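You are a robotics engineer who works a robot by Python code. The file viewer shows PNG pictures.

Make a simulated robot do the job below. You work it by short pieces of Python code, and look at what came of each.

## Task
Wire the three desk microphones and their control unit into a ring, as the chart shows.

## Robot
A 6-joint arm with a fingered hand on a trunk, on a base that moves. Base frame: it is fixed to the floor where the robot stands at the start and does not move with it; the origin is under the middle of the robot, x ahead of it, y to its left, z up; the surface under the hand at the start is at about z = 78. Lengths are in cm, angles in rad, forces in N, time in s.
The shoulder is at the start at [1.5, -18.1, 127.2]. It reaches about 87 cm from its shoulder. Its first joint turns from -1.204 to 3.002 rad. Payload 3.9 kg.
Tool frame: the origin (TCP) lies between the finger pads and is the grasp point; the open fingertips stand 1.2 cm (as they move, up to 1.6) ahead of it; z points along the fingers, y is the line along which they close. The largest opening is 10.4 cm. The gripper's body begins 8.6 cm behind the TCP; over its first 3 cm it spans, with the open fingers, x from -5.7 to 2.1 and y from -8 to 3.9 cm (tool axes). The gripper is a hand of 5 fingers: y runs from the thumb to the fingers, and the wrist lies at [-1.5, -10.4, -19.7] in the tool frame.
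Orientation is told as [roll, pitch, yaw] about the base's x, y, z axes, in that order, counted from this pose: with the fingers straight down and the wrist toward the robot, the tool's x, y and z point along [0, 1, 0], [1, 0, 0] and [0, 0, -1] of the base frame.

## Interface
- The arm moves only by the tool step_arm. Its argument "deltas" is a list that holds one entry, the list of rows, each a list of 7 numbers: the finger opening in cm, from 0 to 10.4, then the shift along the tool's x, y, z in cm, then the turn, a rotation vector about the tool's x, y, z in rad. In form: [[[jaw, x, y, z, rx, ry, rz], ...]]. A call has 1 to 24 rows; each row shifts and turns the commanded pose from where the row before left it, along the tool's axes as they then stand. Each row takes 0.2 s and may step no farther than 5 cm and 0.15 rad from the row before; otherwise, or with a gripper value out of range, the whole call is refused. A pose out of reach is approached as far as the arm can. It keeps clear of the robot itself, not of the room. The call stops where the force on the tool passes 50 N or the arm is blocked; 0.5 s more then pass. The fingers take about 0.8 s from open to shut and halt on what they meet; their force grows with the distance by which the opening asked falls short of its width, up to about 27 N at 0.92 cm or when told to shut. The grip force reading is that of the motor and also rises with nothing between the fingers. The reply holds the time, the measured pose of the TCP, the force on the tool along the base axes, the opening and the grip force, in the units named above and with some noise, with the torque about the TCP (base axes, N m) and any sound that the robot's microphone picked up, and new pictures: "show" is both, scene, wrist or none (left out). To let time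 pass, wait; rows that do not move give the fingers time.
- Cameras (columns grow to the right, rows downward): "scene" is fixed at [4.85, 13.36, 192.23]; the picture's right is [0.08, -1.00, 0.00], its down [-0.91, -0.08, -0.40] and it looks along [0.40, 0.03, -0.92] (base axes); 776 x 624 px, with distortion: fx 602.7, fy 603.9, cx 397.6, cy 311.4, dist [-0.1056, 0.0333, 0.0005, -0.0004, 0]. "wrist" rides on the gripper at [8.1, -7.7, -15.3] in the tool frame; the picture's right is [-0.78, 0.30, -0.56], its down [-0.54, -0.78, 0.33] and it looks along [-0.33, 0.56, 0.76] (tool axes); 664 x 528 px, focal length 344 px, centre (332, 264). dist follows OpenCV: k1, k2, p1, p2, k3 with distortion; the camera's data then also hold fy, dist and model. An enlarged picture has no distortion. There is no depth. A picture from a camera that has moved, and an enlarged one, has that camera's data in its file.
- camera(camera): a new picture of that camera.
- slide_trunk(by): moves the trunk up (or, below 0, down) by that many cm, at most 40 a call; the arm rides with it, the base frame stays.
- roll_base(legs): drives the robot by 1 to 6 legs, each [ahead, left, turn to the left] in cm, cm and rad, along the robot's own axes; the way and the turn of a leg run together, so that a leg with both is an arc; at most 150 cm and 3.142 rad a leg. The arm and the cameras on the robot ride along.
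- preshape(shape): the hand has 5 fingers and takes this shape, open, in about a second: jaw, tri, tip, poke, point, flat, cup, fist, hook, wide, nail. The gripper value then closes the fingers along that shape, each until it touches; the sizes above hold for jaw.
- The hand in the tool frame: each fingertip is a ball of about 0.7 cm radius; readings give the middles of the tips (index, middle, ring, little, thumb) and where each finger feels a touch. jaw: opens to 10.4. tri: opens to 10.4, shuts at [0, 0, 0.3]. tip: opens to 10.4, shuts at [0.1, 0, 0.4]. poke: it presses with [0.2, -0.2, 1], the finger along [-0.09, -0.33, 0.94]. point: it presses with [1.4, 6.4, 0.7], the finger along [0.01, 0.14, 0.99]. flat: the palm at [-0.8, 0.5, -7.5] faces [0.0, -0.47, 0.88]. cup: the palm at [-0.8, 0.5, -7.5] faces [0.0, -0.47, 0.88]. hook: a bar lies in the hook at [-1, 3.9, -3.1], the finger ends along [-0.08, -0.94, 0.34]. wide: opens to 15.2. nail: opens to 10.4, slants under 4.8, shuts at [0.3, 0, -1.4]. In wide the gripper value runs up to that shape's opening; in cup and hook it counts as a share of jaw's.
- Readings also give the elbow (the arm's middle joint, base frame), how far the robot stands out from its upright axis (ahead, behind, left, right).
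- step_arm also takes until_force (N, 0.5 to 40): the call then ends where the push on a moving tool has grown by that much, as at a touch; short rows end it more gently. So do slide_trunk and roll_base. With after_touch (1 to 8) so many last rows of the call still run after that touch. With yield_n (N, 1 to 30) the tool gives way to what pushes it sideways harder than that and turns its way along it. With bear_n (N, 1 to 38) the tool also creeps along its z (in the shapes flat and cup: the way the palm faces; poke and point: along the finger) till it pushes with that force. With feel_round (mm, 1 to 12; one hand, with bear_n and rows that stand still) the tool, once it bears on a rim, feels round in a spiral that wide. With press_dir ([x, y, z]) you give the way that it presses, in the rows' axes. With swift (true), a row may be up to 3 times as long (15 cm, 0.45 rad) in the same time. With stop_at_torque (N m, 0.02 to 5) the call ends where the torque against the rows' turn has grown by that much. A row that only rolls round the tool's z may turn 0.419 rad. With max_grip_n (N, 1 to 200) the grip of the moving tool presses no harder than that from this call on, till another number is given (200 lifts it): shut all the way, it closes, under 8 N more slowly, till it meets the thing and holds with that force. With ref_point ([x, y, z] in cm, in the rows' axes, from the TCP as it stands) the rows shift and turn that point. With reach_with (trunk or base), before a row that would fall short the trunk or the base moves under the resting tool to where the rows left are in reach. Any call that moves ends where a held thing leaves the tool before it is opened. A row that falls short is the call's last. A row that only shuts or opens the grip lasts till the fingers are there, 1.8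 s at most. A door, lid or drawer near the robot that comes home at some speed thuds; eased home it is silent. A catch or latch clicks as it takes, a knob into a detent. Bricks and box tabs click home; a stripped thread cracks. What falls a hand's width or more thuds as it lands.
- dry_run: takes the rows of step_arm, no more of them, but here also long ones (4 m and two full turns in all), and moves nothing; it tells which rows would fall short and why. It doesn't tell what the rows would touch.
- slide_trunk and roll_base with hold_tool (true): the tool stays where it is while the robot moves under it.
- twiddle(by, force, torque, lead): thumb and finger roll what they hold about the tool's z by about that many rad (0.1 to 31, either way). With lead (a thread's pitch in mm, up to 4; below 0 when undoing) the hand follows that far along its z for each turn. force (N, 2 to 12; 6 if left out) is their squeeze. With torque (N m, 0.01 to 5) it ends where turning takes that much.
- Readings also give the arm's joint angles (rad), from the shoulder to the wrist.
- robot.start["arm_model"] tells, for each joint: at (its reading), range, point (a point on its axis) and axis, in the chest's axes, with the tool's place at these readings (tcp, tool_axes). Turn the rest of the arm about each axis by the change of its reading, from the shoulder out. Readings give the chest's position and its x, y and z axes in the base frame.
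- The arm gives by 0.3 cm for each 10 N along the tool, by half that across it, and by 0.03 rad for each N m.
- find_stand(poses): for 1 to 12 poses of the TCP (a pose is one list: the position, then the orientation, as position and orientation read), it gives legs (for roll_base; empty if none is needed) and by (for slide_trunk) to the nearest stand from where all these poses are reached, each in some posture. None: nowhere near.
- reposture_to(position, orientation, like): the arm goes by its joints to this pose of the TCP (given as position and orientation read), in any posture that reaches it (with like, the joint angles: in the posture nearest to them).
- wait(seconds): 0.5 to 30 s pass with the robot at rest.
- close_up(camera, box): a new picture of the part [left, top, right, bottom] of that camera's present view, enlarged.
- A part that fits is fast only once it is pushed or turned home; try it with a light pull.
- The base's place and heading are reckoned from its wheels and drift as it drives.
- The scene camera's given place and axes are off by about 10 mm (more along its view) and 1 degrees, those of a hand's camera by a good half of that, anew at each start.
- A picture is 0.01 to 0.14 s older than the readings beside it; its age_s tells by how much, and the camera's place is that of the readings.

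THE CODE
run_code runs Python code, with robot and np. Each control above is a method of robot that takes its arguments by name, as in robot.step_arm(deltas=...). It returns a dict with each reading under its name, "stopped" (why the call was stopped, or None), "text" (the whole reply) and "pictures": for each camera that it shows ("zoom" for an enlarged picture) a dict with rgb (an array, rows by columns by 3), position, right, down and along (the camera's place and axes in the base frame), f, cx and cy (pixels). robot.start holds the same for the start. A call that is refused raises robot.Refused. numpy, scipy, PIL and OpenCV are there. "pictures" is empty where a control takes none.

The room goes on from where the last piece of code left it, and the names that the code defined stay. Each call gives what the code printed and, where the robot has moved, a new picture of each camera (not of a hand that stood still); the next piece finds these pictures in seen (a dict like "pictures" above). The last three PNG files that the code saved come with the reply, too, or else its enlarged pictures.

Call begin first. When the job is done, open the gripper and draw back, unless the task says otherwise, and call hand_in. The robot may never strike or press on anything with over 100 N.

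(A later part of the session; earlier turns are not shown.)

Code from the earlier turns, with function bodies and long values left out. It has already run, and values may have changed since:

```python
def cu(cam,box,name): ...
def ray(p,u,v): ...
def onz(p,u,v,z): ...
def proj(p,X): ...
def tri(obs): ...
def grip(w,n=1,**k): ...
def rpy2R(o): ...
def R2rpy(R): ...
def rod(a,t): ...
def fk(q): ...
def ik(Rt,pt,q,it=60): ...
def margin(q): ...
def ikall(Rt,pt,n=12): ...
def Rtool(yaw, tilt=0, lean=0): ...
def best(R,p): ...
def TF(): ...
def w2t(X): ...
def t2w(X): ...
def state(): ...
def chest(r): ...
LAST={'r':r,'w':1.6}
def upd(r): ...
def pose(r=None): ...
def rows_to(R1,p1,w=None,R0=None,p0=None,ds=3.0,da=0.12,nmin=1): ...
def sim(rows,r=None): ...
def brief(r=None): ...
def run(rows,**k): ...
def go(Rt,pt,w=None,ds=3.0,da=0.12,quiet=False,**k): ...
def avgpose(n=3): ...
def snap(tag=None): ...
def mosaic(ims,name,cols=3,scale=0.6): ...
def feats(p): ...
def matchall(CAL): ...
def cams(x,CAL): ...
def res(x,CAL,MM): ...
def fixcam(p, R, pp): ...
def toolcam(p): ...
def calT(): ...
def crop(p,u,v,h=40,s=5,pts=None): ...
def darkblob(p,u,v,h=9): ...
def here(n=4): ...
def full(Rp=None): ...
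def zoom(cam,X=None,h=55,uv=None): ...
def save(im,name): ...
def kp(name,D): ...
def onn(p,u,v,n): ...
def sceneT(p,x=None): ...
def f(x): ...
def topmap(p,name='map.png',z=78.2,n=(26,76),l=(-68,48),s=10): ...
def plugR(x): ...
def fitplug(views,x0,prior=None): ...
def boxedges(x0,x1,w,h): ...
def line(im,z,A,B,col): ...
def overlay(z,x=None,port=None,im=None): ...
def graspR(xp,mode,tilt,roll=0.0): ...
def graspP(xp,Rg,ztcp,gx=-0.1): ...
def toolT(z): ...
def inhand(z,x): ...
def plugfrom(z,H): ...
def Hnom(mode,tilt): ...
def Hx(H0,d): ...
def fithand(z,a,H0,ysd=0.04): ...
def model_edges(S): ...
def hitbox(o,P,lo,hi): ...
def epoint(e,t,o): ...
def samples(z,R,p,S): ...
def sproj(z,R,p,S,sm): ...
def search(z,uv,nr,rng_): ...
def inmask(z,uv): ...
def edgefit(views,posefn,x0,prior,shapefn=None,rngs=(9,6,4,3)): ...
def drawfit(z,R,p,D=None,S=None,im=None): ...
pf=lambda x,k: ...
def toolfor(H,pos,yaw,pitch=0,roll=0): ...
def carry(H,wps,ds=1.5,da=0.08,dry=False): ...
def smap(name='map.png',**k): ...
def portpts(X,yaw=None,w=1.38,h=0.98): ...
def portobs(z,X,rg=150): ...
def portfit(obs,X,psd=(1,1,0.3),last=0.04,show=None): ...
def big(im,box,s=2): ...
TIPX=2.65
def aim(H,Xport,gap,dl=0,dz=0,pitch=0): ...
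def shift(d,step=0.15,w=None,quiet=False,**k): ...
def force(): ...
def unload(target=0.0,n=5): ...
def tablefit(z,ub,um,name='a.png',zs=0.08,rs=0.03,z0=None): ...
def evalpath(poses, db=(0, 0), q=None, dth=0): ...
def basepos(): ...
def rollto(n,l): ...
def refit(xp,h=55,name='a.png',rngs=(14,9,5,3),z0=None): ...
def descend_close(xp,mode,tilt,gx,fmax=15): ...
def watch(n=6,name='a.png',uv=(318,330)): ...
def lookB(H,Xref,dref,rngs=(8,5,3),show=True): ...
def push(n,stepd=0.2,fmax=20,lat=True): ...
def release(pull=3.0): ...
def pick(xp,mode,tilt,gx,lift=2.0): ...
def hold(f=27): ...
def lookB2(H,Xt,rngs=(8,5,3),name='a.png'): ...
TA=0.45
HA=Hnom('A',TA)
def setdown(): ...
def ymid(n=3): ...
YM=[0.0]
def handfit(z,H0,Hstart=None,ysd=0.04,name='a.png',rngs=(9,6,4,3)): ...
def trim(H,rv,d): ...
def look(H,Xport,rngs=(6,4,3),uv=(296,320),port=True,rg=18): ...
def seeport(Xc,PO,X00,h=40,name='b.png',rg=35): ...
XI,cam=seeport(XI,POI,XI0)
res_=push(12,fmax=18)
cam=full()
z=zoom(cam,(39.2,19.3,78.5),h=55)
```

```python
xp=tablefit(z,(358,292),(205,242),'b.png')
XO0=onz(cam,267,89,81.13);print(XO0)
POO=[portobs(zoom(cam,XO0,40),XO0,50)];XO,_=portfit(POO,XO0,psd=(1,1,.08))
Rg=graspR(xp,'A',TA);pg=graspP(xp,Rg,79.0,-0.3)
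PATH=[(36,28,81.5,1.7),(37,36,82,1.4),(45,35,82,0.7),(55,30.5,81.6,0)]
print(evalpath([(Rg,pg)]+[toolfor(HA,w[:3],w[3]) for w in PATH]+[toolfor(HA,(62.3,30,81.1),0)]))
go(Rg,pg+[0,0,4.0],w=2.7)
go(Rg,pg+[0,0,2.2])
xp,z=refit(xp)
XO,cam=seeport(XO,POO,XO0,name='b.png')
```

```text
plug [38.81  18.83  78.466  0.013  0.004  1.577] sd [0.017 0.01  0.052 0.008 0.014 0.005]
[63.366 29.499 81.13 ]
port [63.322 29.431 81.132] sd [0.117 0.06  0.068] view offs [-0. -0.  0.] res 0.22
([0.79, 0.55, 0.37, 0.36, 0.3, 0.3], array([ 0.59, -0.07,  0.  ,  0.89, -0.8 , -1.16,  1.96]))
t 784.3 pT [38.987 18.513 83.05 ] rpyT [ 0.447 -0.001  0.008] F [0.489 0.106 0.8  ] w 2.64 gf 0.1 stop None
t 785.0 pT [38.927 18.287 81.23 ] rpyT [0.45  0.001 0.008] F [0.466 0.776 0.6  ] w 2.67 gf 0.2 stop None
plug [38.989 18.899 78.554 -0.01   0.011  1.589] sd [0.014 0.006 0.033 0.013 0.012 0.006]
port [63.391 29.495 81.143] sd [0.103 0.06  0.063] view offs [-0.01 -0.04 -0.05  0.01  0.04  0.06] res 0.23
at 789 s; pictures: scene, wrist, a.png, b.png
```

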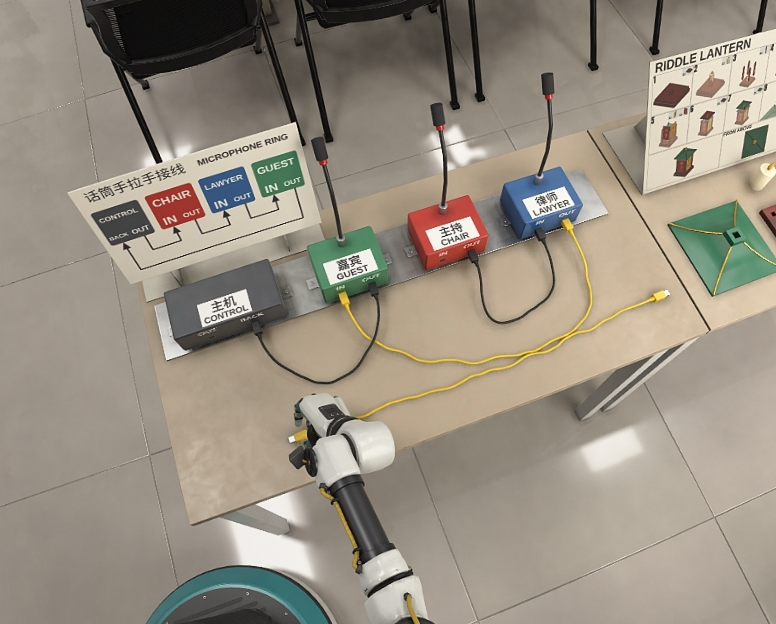

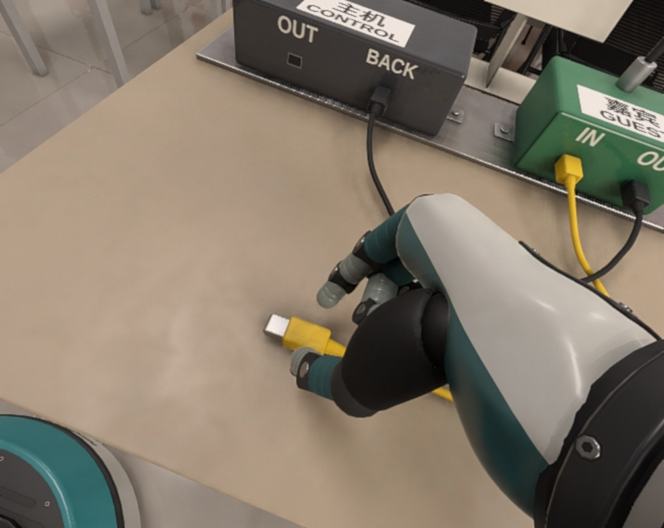

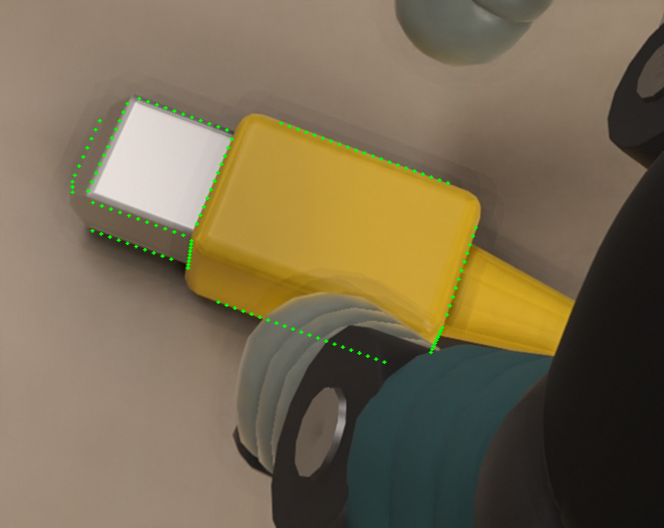

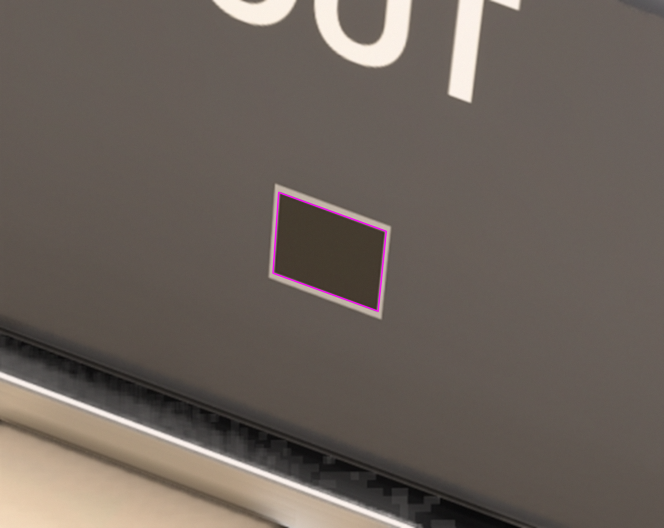

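```python
pick(xp,'A',TA,-0.3,lift=2.5)
hold(20)
H0=HA;YM[0]=ymid(3);print(YM)
Hs=(HA[0],HA[1]+HA[0]@[0.25,-YM[0],-0.1])
cam=full();z=zoom(cam,uv=(305,325),h=55);H=handfit(z,H0,Hs,rngs=(12,8,5,3),name=None)
carry(Hs,PATH[:2],ds=1,da=0.06);smap('b.png')
carry(Hs,PATH[2:],ds=1,da=0.06);smap()
XO,cam=seeport(XO,POO,XO0,name=None)
z=zoom(cam,uv=(305,325),h=55);H=handfit(z,H0,H,rngs=(12,8,5,3),name='a.png')
```

```text
t 793.0 pT [39.09  18.378 79.27 ] rpyT [0.453 0.    0.015] F [-0.42   0.523 -0.2  ] w 2.81 gf 0.1 stop stopped in row 11: the force on the tool changed by as much as was asked; the commanded pose now lies on the row's line, as far along as the tool got
    stopped in row 11 : the force on the tool changed by as much as was asked; the commanded pose now lies on the row's line, as far along as the tool got
t 795.2 pT [38.979 18.329 79.19 ] rpyT [0.453 0.    0.015] F [-0.142 -0.023  0.98 ] w 1.43 gf 3.8 stop None
    touch : [[0.09, 0.63, 0.36], None, None, None, [-0.12, -1.03, 0.39]]
t 796.8 pT [38.946 18.377 81.65 ] rpyT [0.453 0.    0.015] F [0.042 0.091 0.2  ] w 1.39 gf 3.4 stop None
    touch : [[0.08, 0.66, 0.38], None, None, None, [0.02, -0.81, 0.3]]
t 797.6 pT [38.965 18.369 81.65 ] rpyT [0.453 0.    0.015] F [ 0.082 -0.181  0.04 ] w 1.42 gf 8.8 stop None
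    touch : [[0.12, 0.8, 0.41], None, None, None, [0.03, -0.74, 0.36]]
[0.14, 1.2, 0.36] [-0.04, -1.35, 0.19]
[-0.12000000000000001]
inhand d [ 0.19   0.026 -0.04   0.013  0.022  0.001] sd [0.005 0.016 0.033 0.007 0.012 0.006] tip [ 2.503 -0.029  1.967]
sim (True, 0.36, 0.09, array([-0.33,  0.42,  0.  ,  2.15,  0.5 , -1.  ,  0.52])) 19
t 806.0 pT [37.034 35.438 82.69 ] rpyT [ 0.448  0.003 -0.17 ] F [ 0.727 -0.333 -0.1  ] w 1.37 gf 8.8 stop None
    touch : [[0.15, 0.66, 0.35], None, None, None, [0.14, -0.93, 0.33]]
sim (True, 0.29, 0.07, array([ 0.33, -0.11,  0.  ,  1.33, -0.79, -1.28,  1.83])) 24
t 808.8 pT [43.397 34.654 82.7  ] rpyT [ 0.45   0.001 -0.76 ] F [-0.326 -0.951  0.2  ] w 1.37 gf 8.8 stop None
    touch : [[0.11, 0.73, 0.39], None, None, None, [0.11, -0.84, 0.27]]
    out of reach, approached as far as the arm can : row 11 (row 11: the arm would meet the robot's body; short by 0.6 cm and 0.052 rad)
port [63.362 29.446 81.21 ] sd [0.068 0.037 0.053] view offs [-0.03 -0.01 -0.09  0.    0.07  0.02  0.02 -0.04  0.07] res 0.22
inhand d [ 0.207  0.038 -0.081  0.061 -0.001  0.016] sd [0.005 0.016 0.033 0.008 0.013 0.006] tip [ 2.527 -0.08   1.958]
at 811 s; pictures: scene, wrist, b.png, map.png, a.png
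```

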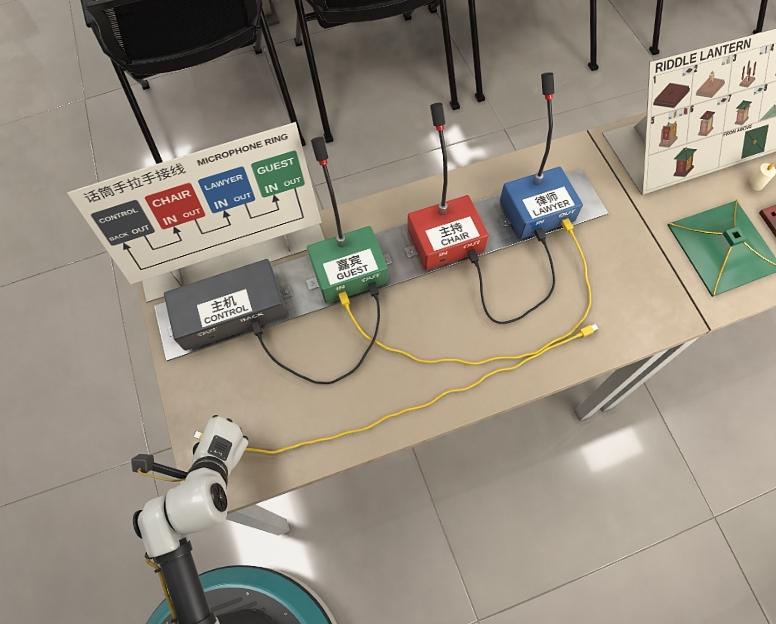

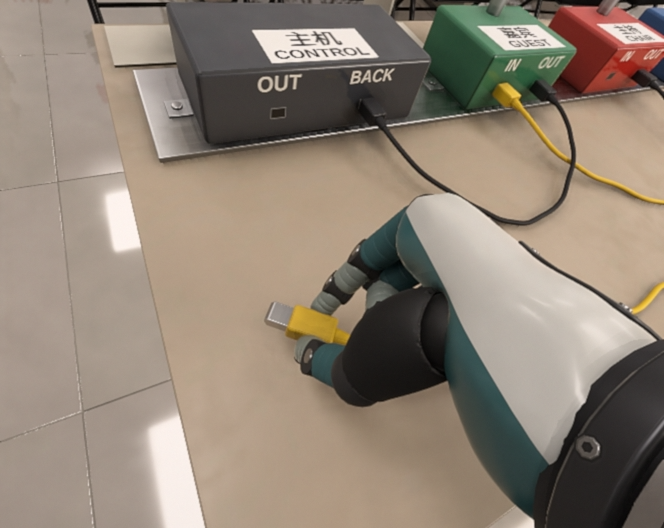

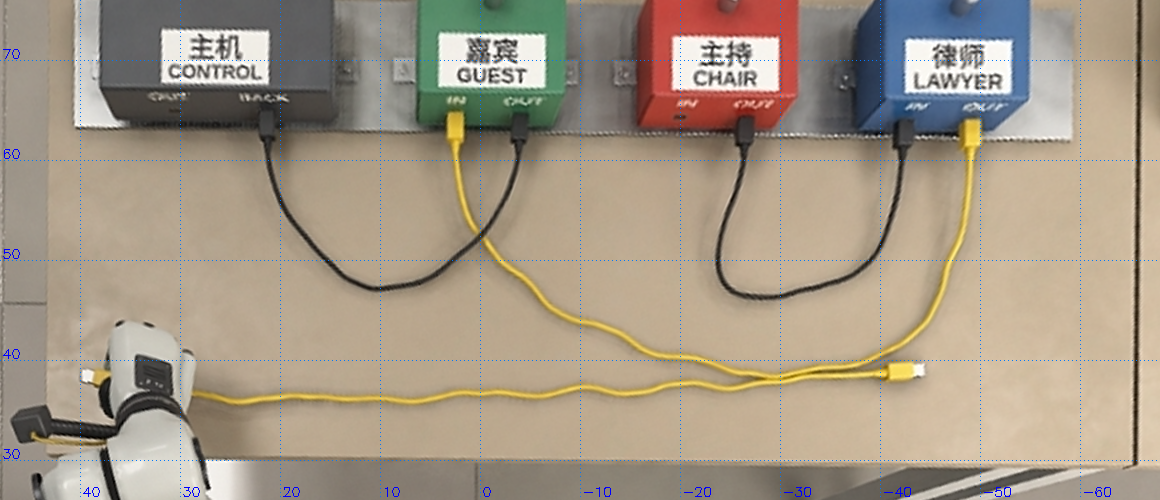

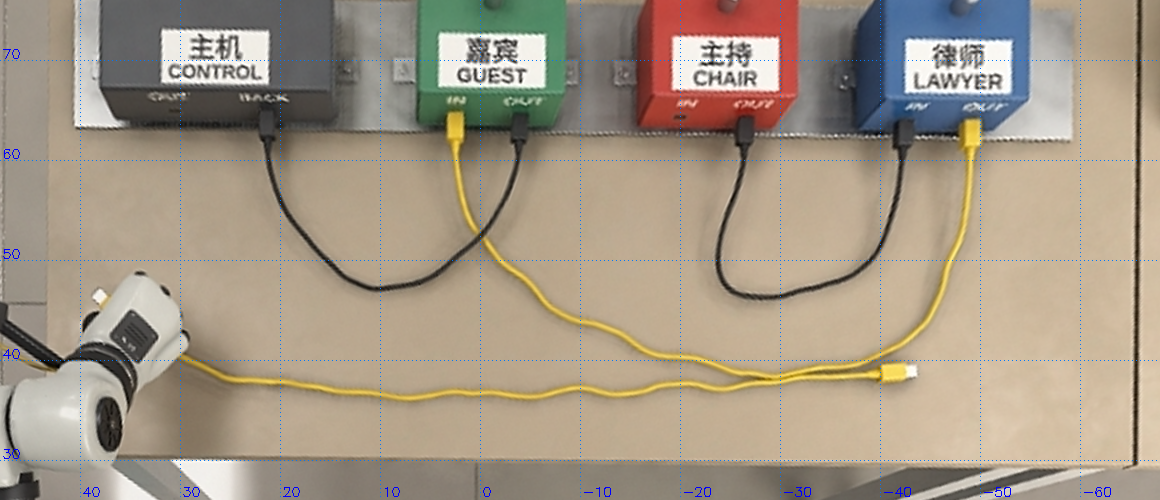

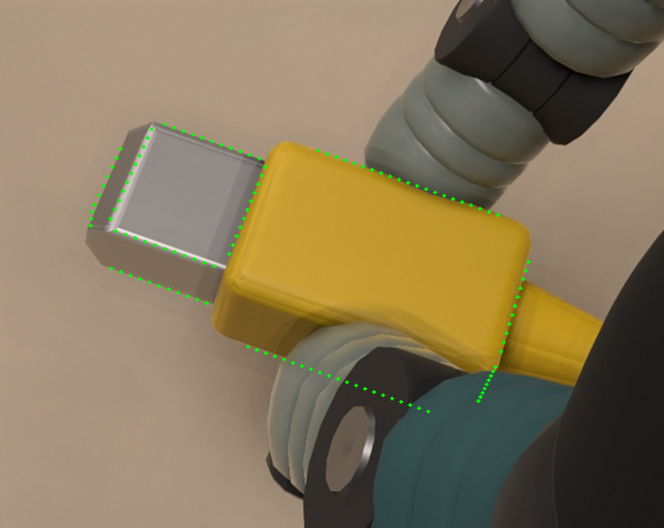

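```python
def dry(H,wps):
    R0,p0=pose();rows=[]
    for wp in wps:
        R,p=toolfor(H,wp[:3],*wp[3:]);R=TF()@R;p=t2w(p);rows+=rows_to(R,p,None,R0,p0,3,0.14);R0,p0=R,p
    print(len(rows),robot.dry_run(deltas=[rows[:24]])['text'])
print(LAST['r']['joint angles'],LAST['r']['elbow'])
dry(H,[(53,31,82,0.8),(56,29.5,81.6,0),(62.3,29.4,81.1,0)])
```

```text
[-0.134, 0.017, 0.0, 1.983, -0.168, -1.082, 0.934] [-17.59, 37.0, 93.92]
13 every row is in reach
fingertips at the last pose, as now bent (base frame): [[44.6, 51.6, 81.5], [40.7, 51.7, 86.7], [39.0, 51.2, 86.5], [37.8, 50.7, 86.4], [43.5, 53.9, 81.4]]
at 811 s; pictures: scene, wrist
```

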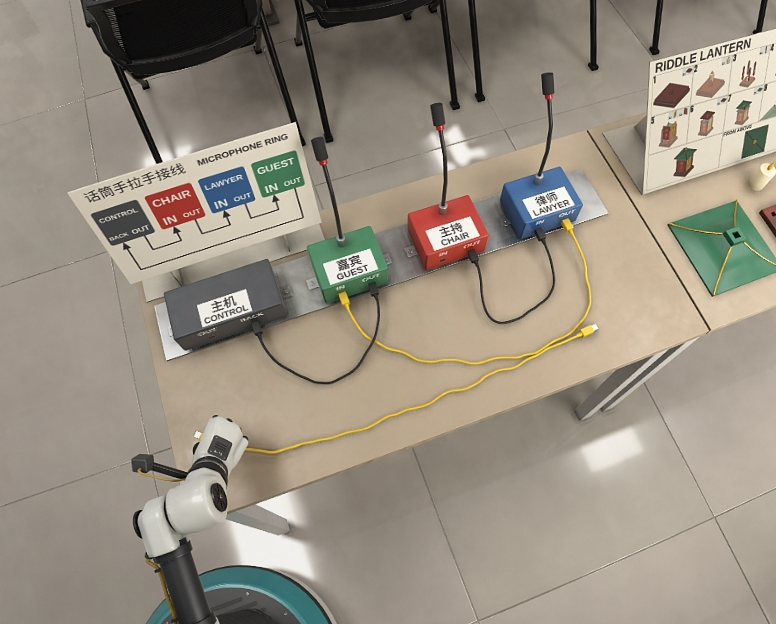

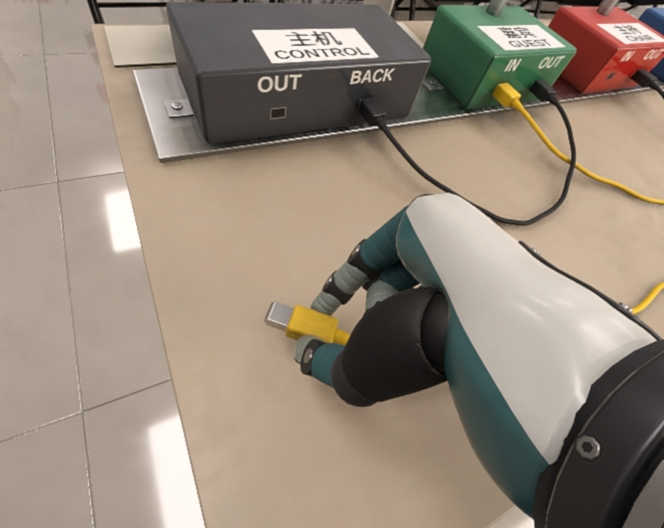

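```python
carry(H,[(53,31,82,0.8)],ds=1,da=0.06)
carry(H,[(55.5,29.5,81.6,0)],ds=1,da=0.06)
XO,cam=seeport(XO,POO,XO0,name=None)
carry(H,[aim(H,XO,2.0)],ds=0.7,da=0.04);XO,cam=seeport(XO,POO,XO0,rg=25)
YM[0]=ymid(3);z=zoom(cam,uv=(305,325),h=55);H=handfit(z,H0,H,rngs=(9,6,3),name='a.png');xp=plugfrom(z,H);print(xp,xp[:3]+plugR(xp)[:,0]*TIPX-XO);smap()
```

```text
sim (True, 0.43, 0.03, array([ 0.12,  0.1 ,  0.  ,  1.67, -0.16, -0.98,  0.98])) 11
t 814.1 pT [52.734 30.713 82.53 ] rpyT [ 0.448 -0.058 -0.784] F [ 0.644 -0.515  0.5  ] w 1.26 gf 8.8 stop None
    touch : [[0.06, 0.71, 0.41], None, None, None, [0.07, -0.84, 0.26]]
sim (True, 0.3, 0.07, array([ 0.35, -0.1 ,  0.  ,  1.27, -0.86, -1.26,  1.87])) 14
t 817.4 pT [54.996 29.433 82.48 ] rpyT [ 0.449 -0.062 -1.585] F [-0.435  0.97  -0.6  ] w 1.32 gf 8.8 stop None
    touch : [[0.08, 0.66, 0.38], None, None, None, [0.05, -0.83, 0.28]]
port [63.432 29.416 81.197] sd [0.064 0.043 0.044] view offs [-0.08  0.03 -0.09 -0.01  0.12 -0.    0.01 -0.03  0.04  0.09 -0.11  0.02] res 0.2
sim (True, 0.3, 0.04, array([ 0.46, -0.09,  0.  ,  1.08, -0.87, -1.23,  1.94])) 5
t 822.3 pT [58.408 29.508 81.68 ] rpyT [ 0.452 -0.063 -1.609] F [ 1.    -0.459 -0.3  ] w 1.3 gf 8.8 stop None
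    touch : [[0.14, 0.74, 0.21], None, None, None, [0.11, -0.89, 0.28]]
port [63.513 29.381 81.161] sd [0.046 0.037 0.037] view offs [-0.14  0.07 -0.06 -0.02  0.18 -0.   -0.   -0.02  0.03  0.02 -0.09  0.02  0.1  -0.02  0.  ] res 0.22
inhand d [ 0.307  0.02  -0.169  0.118 -0.136  0.07 ] sd [0.005 0.014 0.026 0.01  0.015 0.007] tip [ 2.708 -0.202  1.745]
[58.976 29.48  80.926  0.055 -0.133  0.042] [-1.912  0.209  0.117]
at 829 s; pictures: scene, wrist, b.png, a.png, map.png
```

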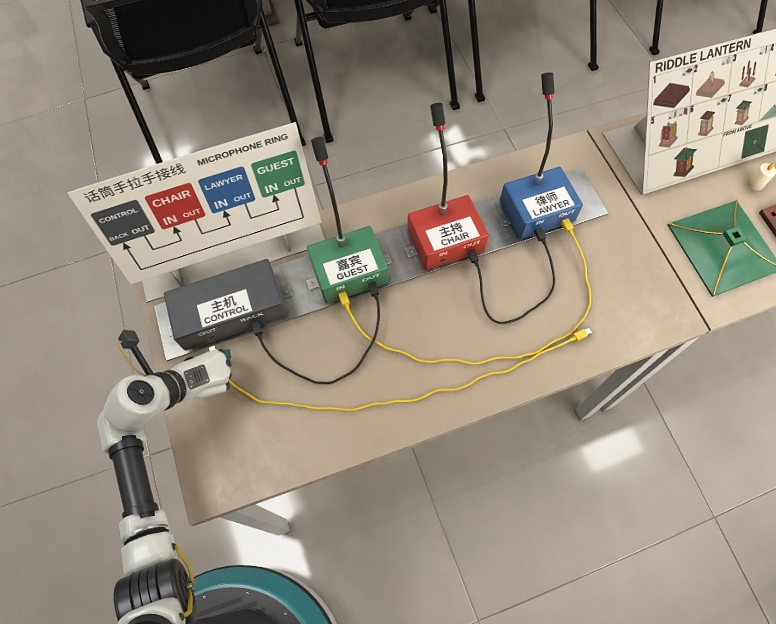

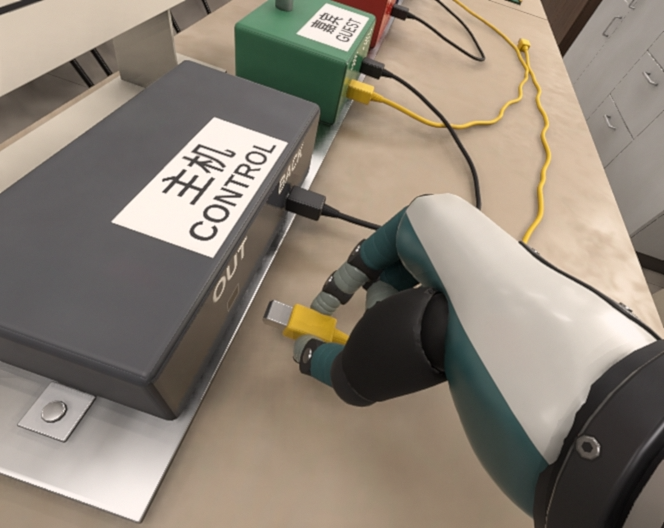

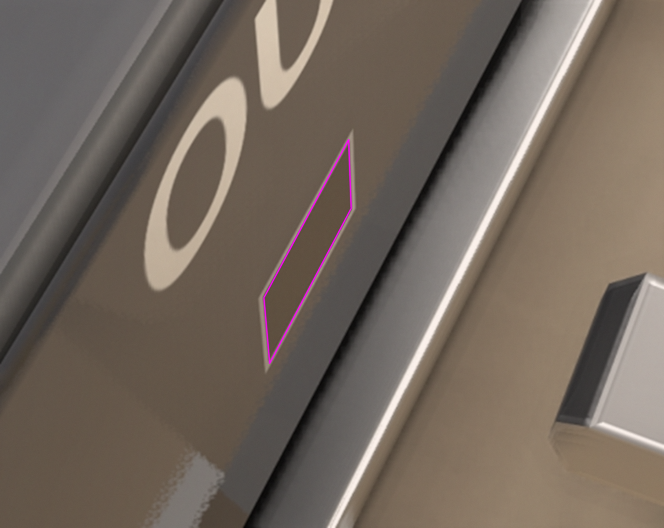

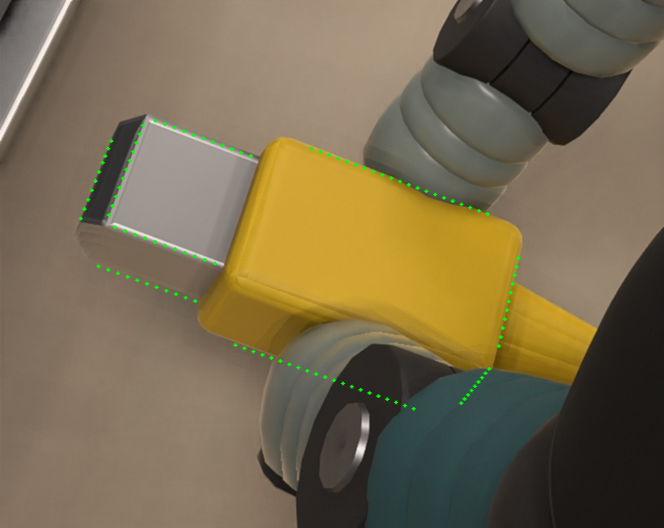

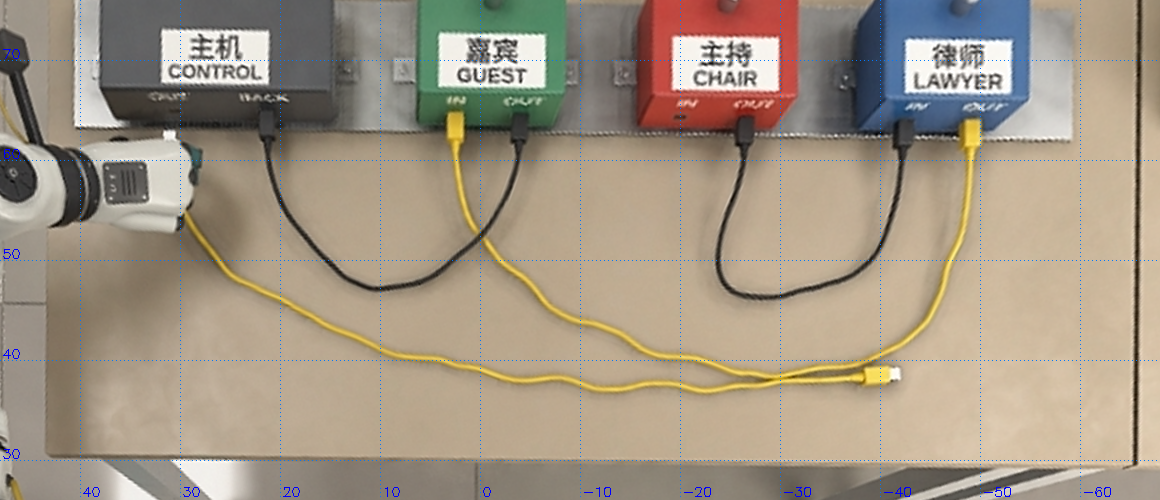

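```python
Hm=fithand(z,dict(mtfr=(147,116),mtfl=(106,224),mufl=(98,262),btfr=(277,139),btkr=(521,238),btfl=(228,271),bufl=(198,318)),H0,ysd=0.1)
Hs=Hx(H0,np.array([0.29,0.04,-0.08,0.05,0.0,0.0]))
H=handfit(z,H0,Hs,rngs=(7,5,3),name='b.png');xp=plugfrom(z,H);e=xp[:3]+plugR(xp)[:,0]*TIPX-XO;print(xp,e)
shift((1.3,0,0),step=0.3)
H,z,err=look(H,XO,rngs=(7,5,3))
```

```text
inhand d [ 0.316  0.017 -0.212  0.076 -0.121  0.041] sd [0.018 0.065 0.125 0.048 0.029 0.014] maxres 7.9
inhand d [ 0.308  0.018 -0.17   0.116 -0.136  0.07 ] sd [0.004 0.013 0.026 0.01  0.01  0.005] tip [ 2.707 -0.201  1.747]
[58.976 29.478 80.925  0.053 -0.133  0.042] [-1.912  0.208  0.115]
t 830.9 pT [59.648 29.621 81.7  ] rpyT [ 0.452 -0.063 -1.607] F [-0.663 -0.246 -0.1  ] w 1.32 gf 8.9 stop None
    touch : [[0.05, 0.74, 0.34], None, None, None, [0.03, -0.84, 0.28]]
inhand d [ 0.284  0.033 -0.079  0.09  -0.115  0.051] sd [0.006 0.013 0.027 0.008 0.018 0.008] tip [ 2.71  -0.167  1.709]
port [63.552 29.419 81.146] sd [0.009 0.025 0.043] view offs [ 0.  0. -0.] res 0.47
plug [60.181 29.581 81.017  0.027 -0.113  0.022] tip-port [-0.739  0.22   0.171]
at 834 s; pictures: scene, wrist, b.png, a.png
```

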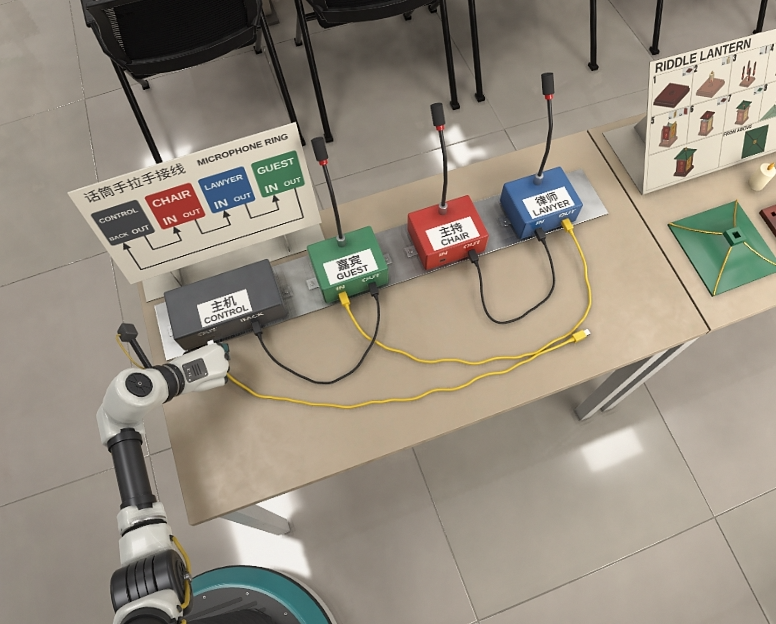

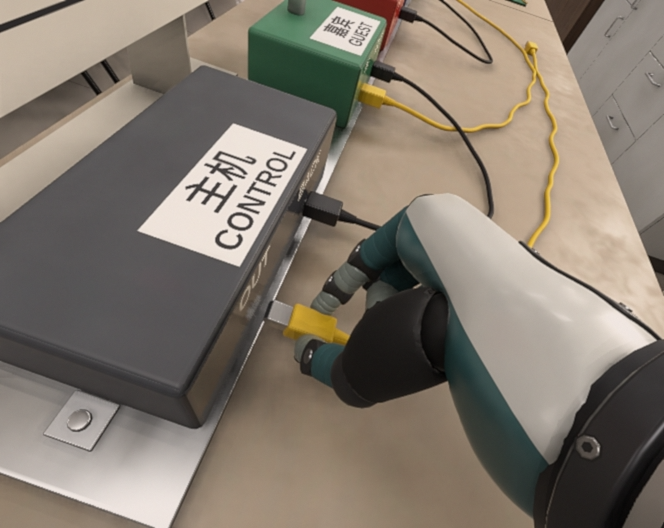

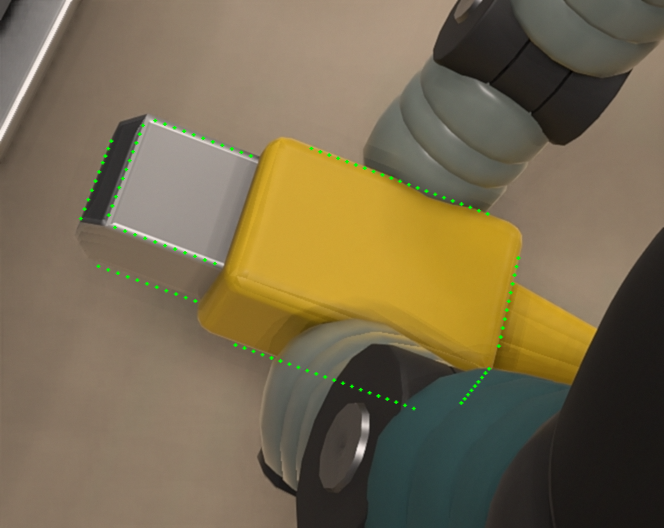

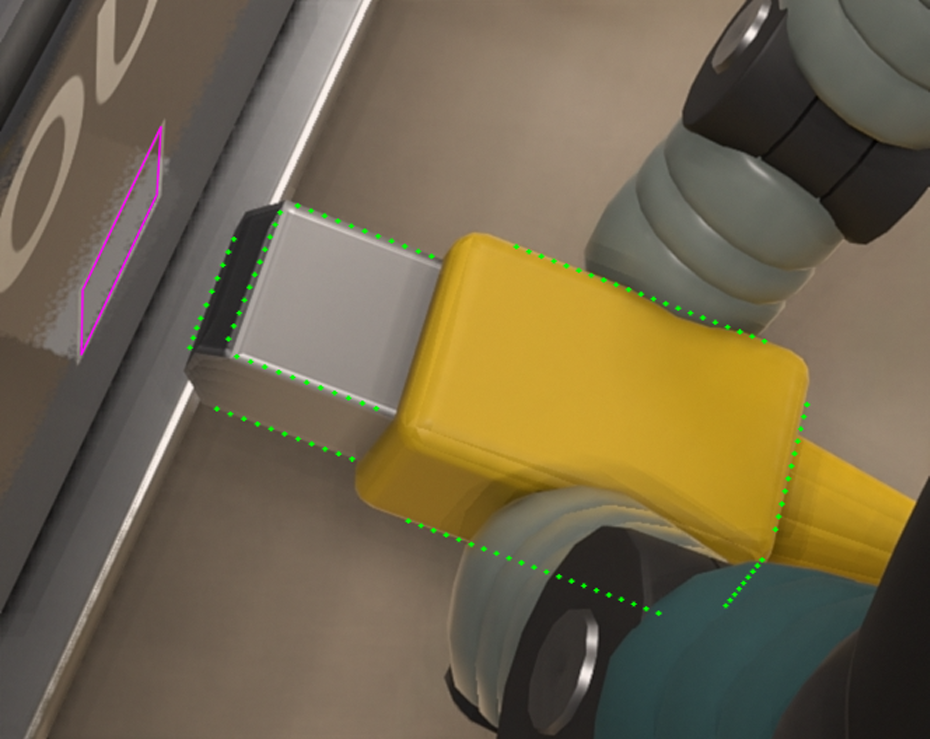

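```python
hold(26)
trim(H,(-0.01,0.11,-0.035),(0.0,-0.2,-0.15))
H,z,err=look(H,XO,rngs=(9,5,3))
```

```text
t 836.9 pT [59.622 29.611 81.68 ] rpyT [ 0.452 -0.063 -1.607] F [-0.169  0.088  0.31 ] w 1.32 gf 11.8 stop None
    touch : [[0.1, 0.68, 0.3], None, None, None, [0.05, -0.91, 0.24]]
[0.1, 1.29, 0.29] [0.11, -1.32, 0.28]
t 837.9 pT [59.641 29.437 81.89 ] rpyT [ 0.339 -0.077 -1.634] F [-0.243 -0.769  0.1  ] w 1.32 gf 11.7 stop None
    touch : [[0.09, 0.65, 0.31], None, None, None, [0.07, -0.95, 0.18]]
inhand d [ 0.304  0.027 -0.106  0.072 -0.139  0.012] sd [0.007 0.014 0.028 0.009 0.02  0.009] tip [ 2.74  -0.057  1.682]
port [63.751 29.307 81.166] sd [0.005 0.056 0.04 ] view offs [ 0. -0.  0.] res 1.16
plug [60.139 29.399 81.128 -0.004 -0.028 -0.05 ] tip-port [-0.966 -0.041  0.037]
at 840 s; pictures: scene, wrist, a.png
```

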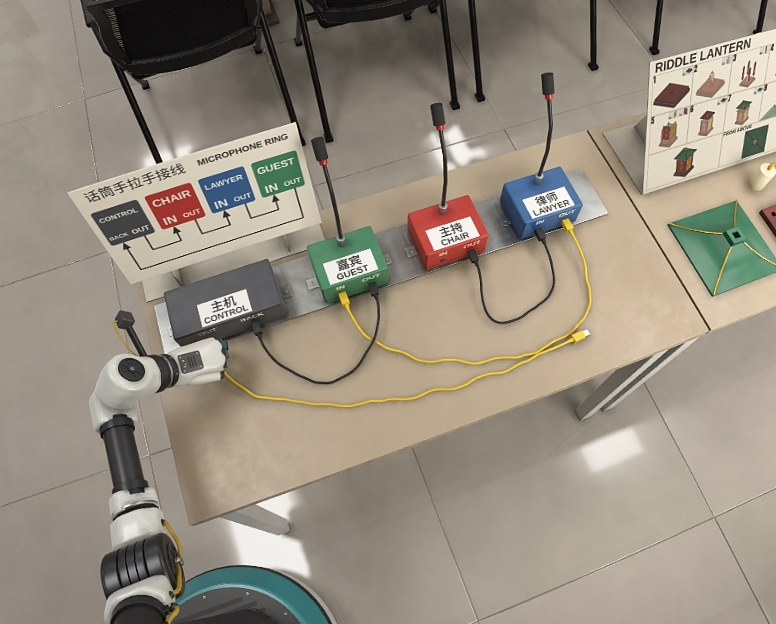

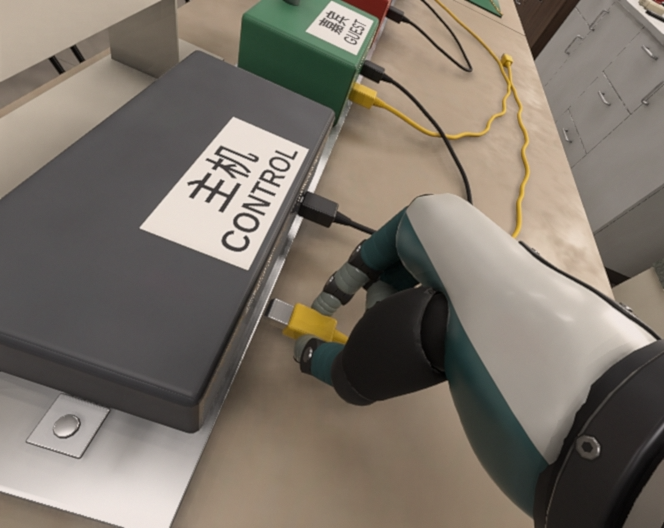

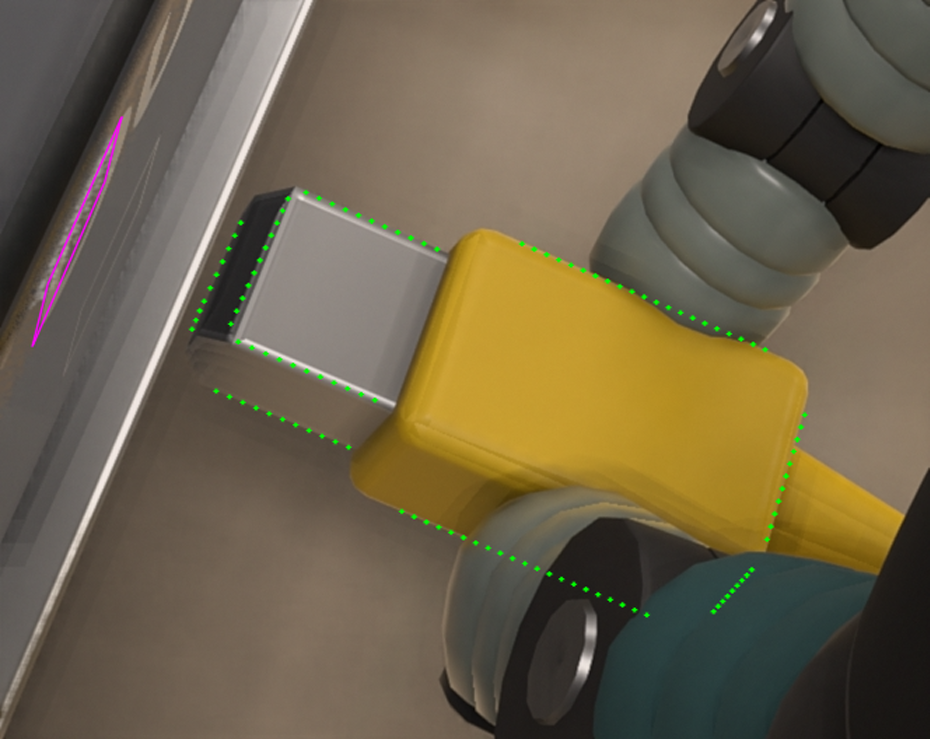

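```python
Xl=onz(z,114/1.4,256/1.4,81.15);xp=plugfrom(z,H);err=xp[:3]+plugR(xp)[:,0]*TIPX-Xl;print(Xl,err)
trim(H,(0,0.015,0.03),(0.3,-err[1],-err[2]*0.7))
r=shift((-err[0]-0.3+0.42,-0.01,0.0),step=0.1,until_force=4);print(force())
cam=full();z=zoom(cam,uv=(296,320),h=55);save(big(z['rgb'],(0,0,664,528),1.4),'a.png')
```

```text
[63.468 29.379 81.15 ] [-0.683 -0.113  0.053]
t 841.1 pT [60.041 29.375 82.04 ] rpyT [ 0.321 -0.078 -1.602] F [0.042 0.091 0.7  ] w 1.27 gf 11.9 stop None
    touch : [[0.16, 0.69, 0.27], None, None, None, [0.2, -0.88, 0.23]]
t 843.6 pT [60.62  29.461 81.97 ] rpyT [ 0.321 -0.078 -1.602] F [-2.5   -0.174 -0.4  ] w 1.21 gf 18.3 stop stopped in row 9: the force on the tool changed by as much as was asked; the commanded pose now lies on the row's line, as far along as the tool got
    touch : [[-0.02, 0.91, 0.29], None, None, None, [-0.04, -0.83, 0.26]]
    stopped in row 9 : the force on the tool changed by as much as was asked; the commanded pose now lies on the row's line, as far along as the tool got
[-2.773 -0.313  0.02 ]
at 847 s; pictures: scene, wrist, a.png
```

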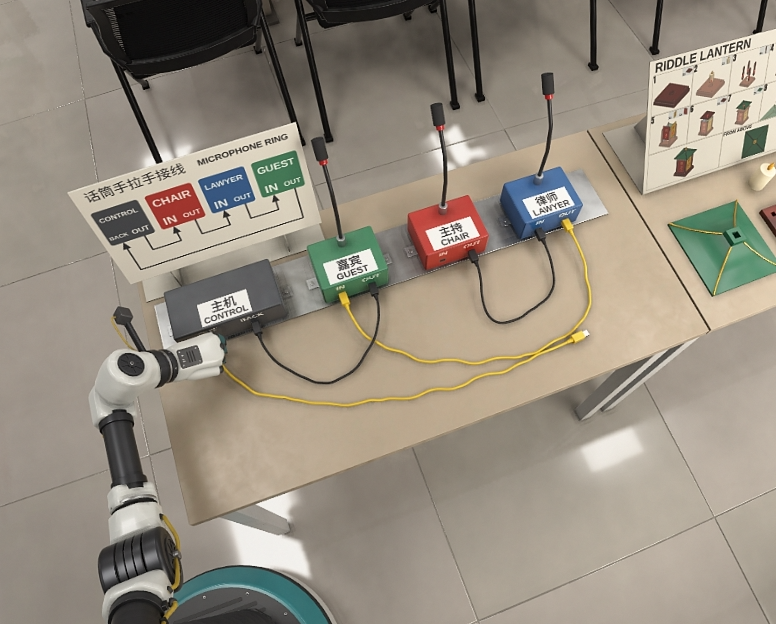

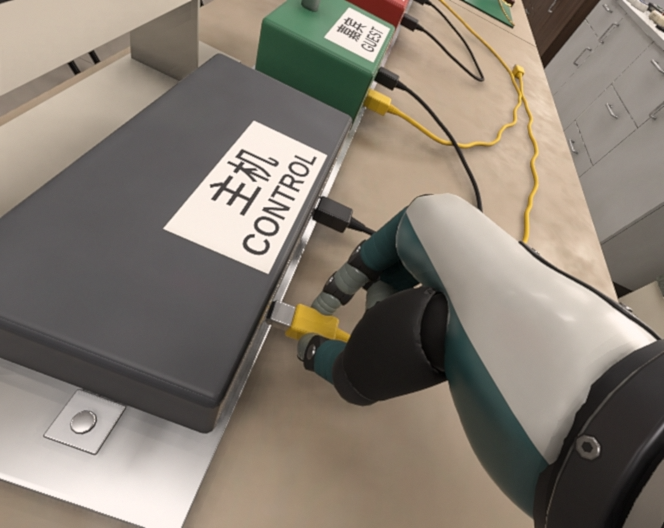

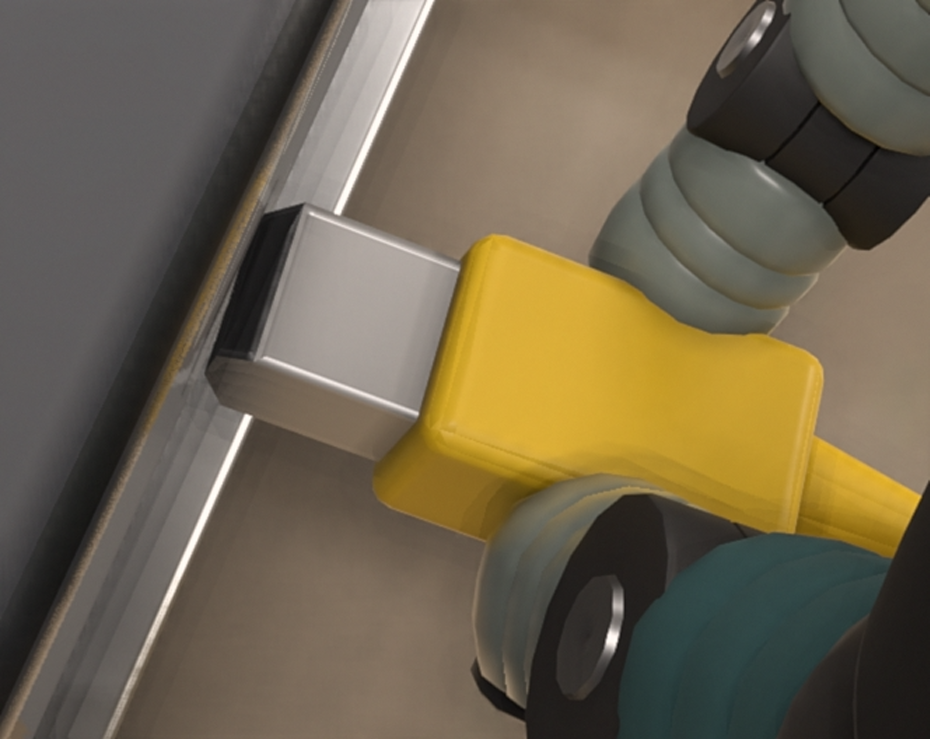

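```python
Hm=fithand(z,{k:(v[0]/1.4,v[1]/1.4) for k,v in dict(mtfr=(305,204),mtfl=(254,357),mufl=(241,410),btfr=(490,236),btkr=(820,358),btfl=(428,425),bufl=(375,490)).items()},H0,ysd=0.1)
Hc=handfit(z,H0,Hm,rngs=(7,5,3),name='b.png');xp=plugfrom(z,Hc);print(xp,xp[:3]+plugR(xp)[:,0]*TIPX-XO)
xp=plugfrom(z,Hm);print(xp,xp[:3]+plugR(xp)[:,0]*TIPX-XO)
shift((-1.0,0,0),step=0.25)
YM[0]=ymid(3);print(YM)
H,z,err=look(Hc,XO,rngs=(14,9,5,3),port=False)
zs=sceneT(robot.close_up(camera='scene',box=[160,300,270,388])['pictures']['zoom']);save(zs,'c.png')
```

```text
inhand d [ 0.201 -0.154 -0.341  0.056 -0.178  0.091] sd [0.016 0.065 0.134 0.029 0.025 0.01 ] maxres 8.9
inhand d [ 0.188 -0.043 -0.153  0.08  -0.219  0.099] sd [0.005 0.015 0.03  0.007 0.011 0.005] tip [ 2.66  -0.213  1.465]
[60.962 29.38  81.183  0.015 -0.082  0.072] [0.083 0.19  0.24 ]
[60.947 29.255 81.005 -0.01  -0.042  0.062] [ 0.077  0.038 -0.046]
t 848.0 pT [59.519 29.46  82.   ] rpyT [ 0.321 -0.078 -1.602] F [ 1.076 -0.053 -0.7  ] w 1.37 gf 11.7 stop None
    touch : [[0.2, 0.79, 0.29], None, None, None, [0.19, -0.77, 0.36]]
[0.023333333333333317]
inhand d [ 0.277 -0.061 -0.195  0.087 -0.237  0.02 ] sd [0.004 0.013 0.025 0.008 0.009 0.005] tip [2.744 0.009 1.499]
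plug [59.967 29.316 81.174  0.011 -0.107 -0.003] tip-port [-0.911 -0.073  0.294]
at 852 s; pictures: scene, wrist, b.png, a.png, c.png
```

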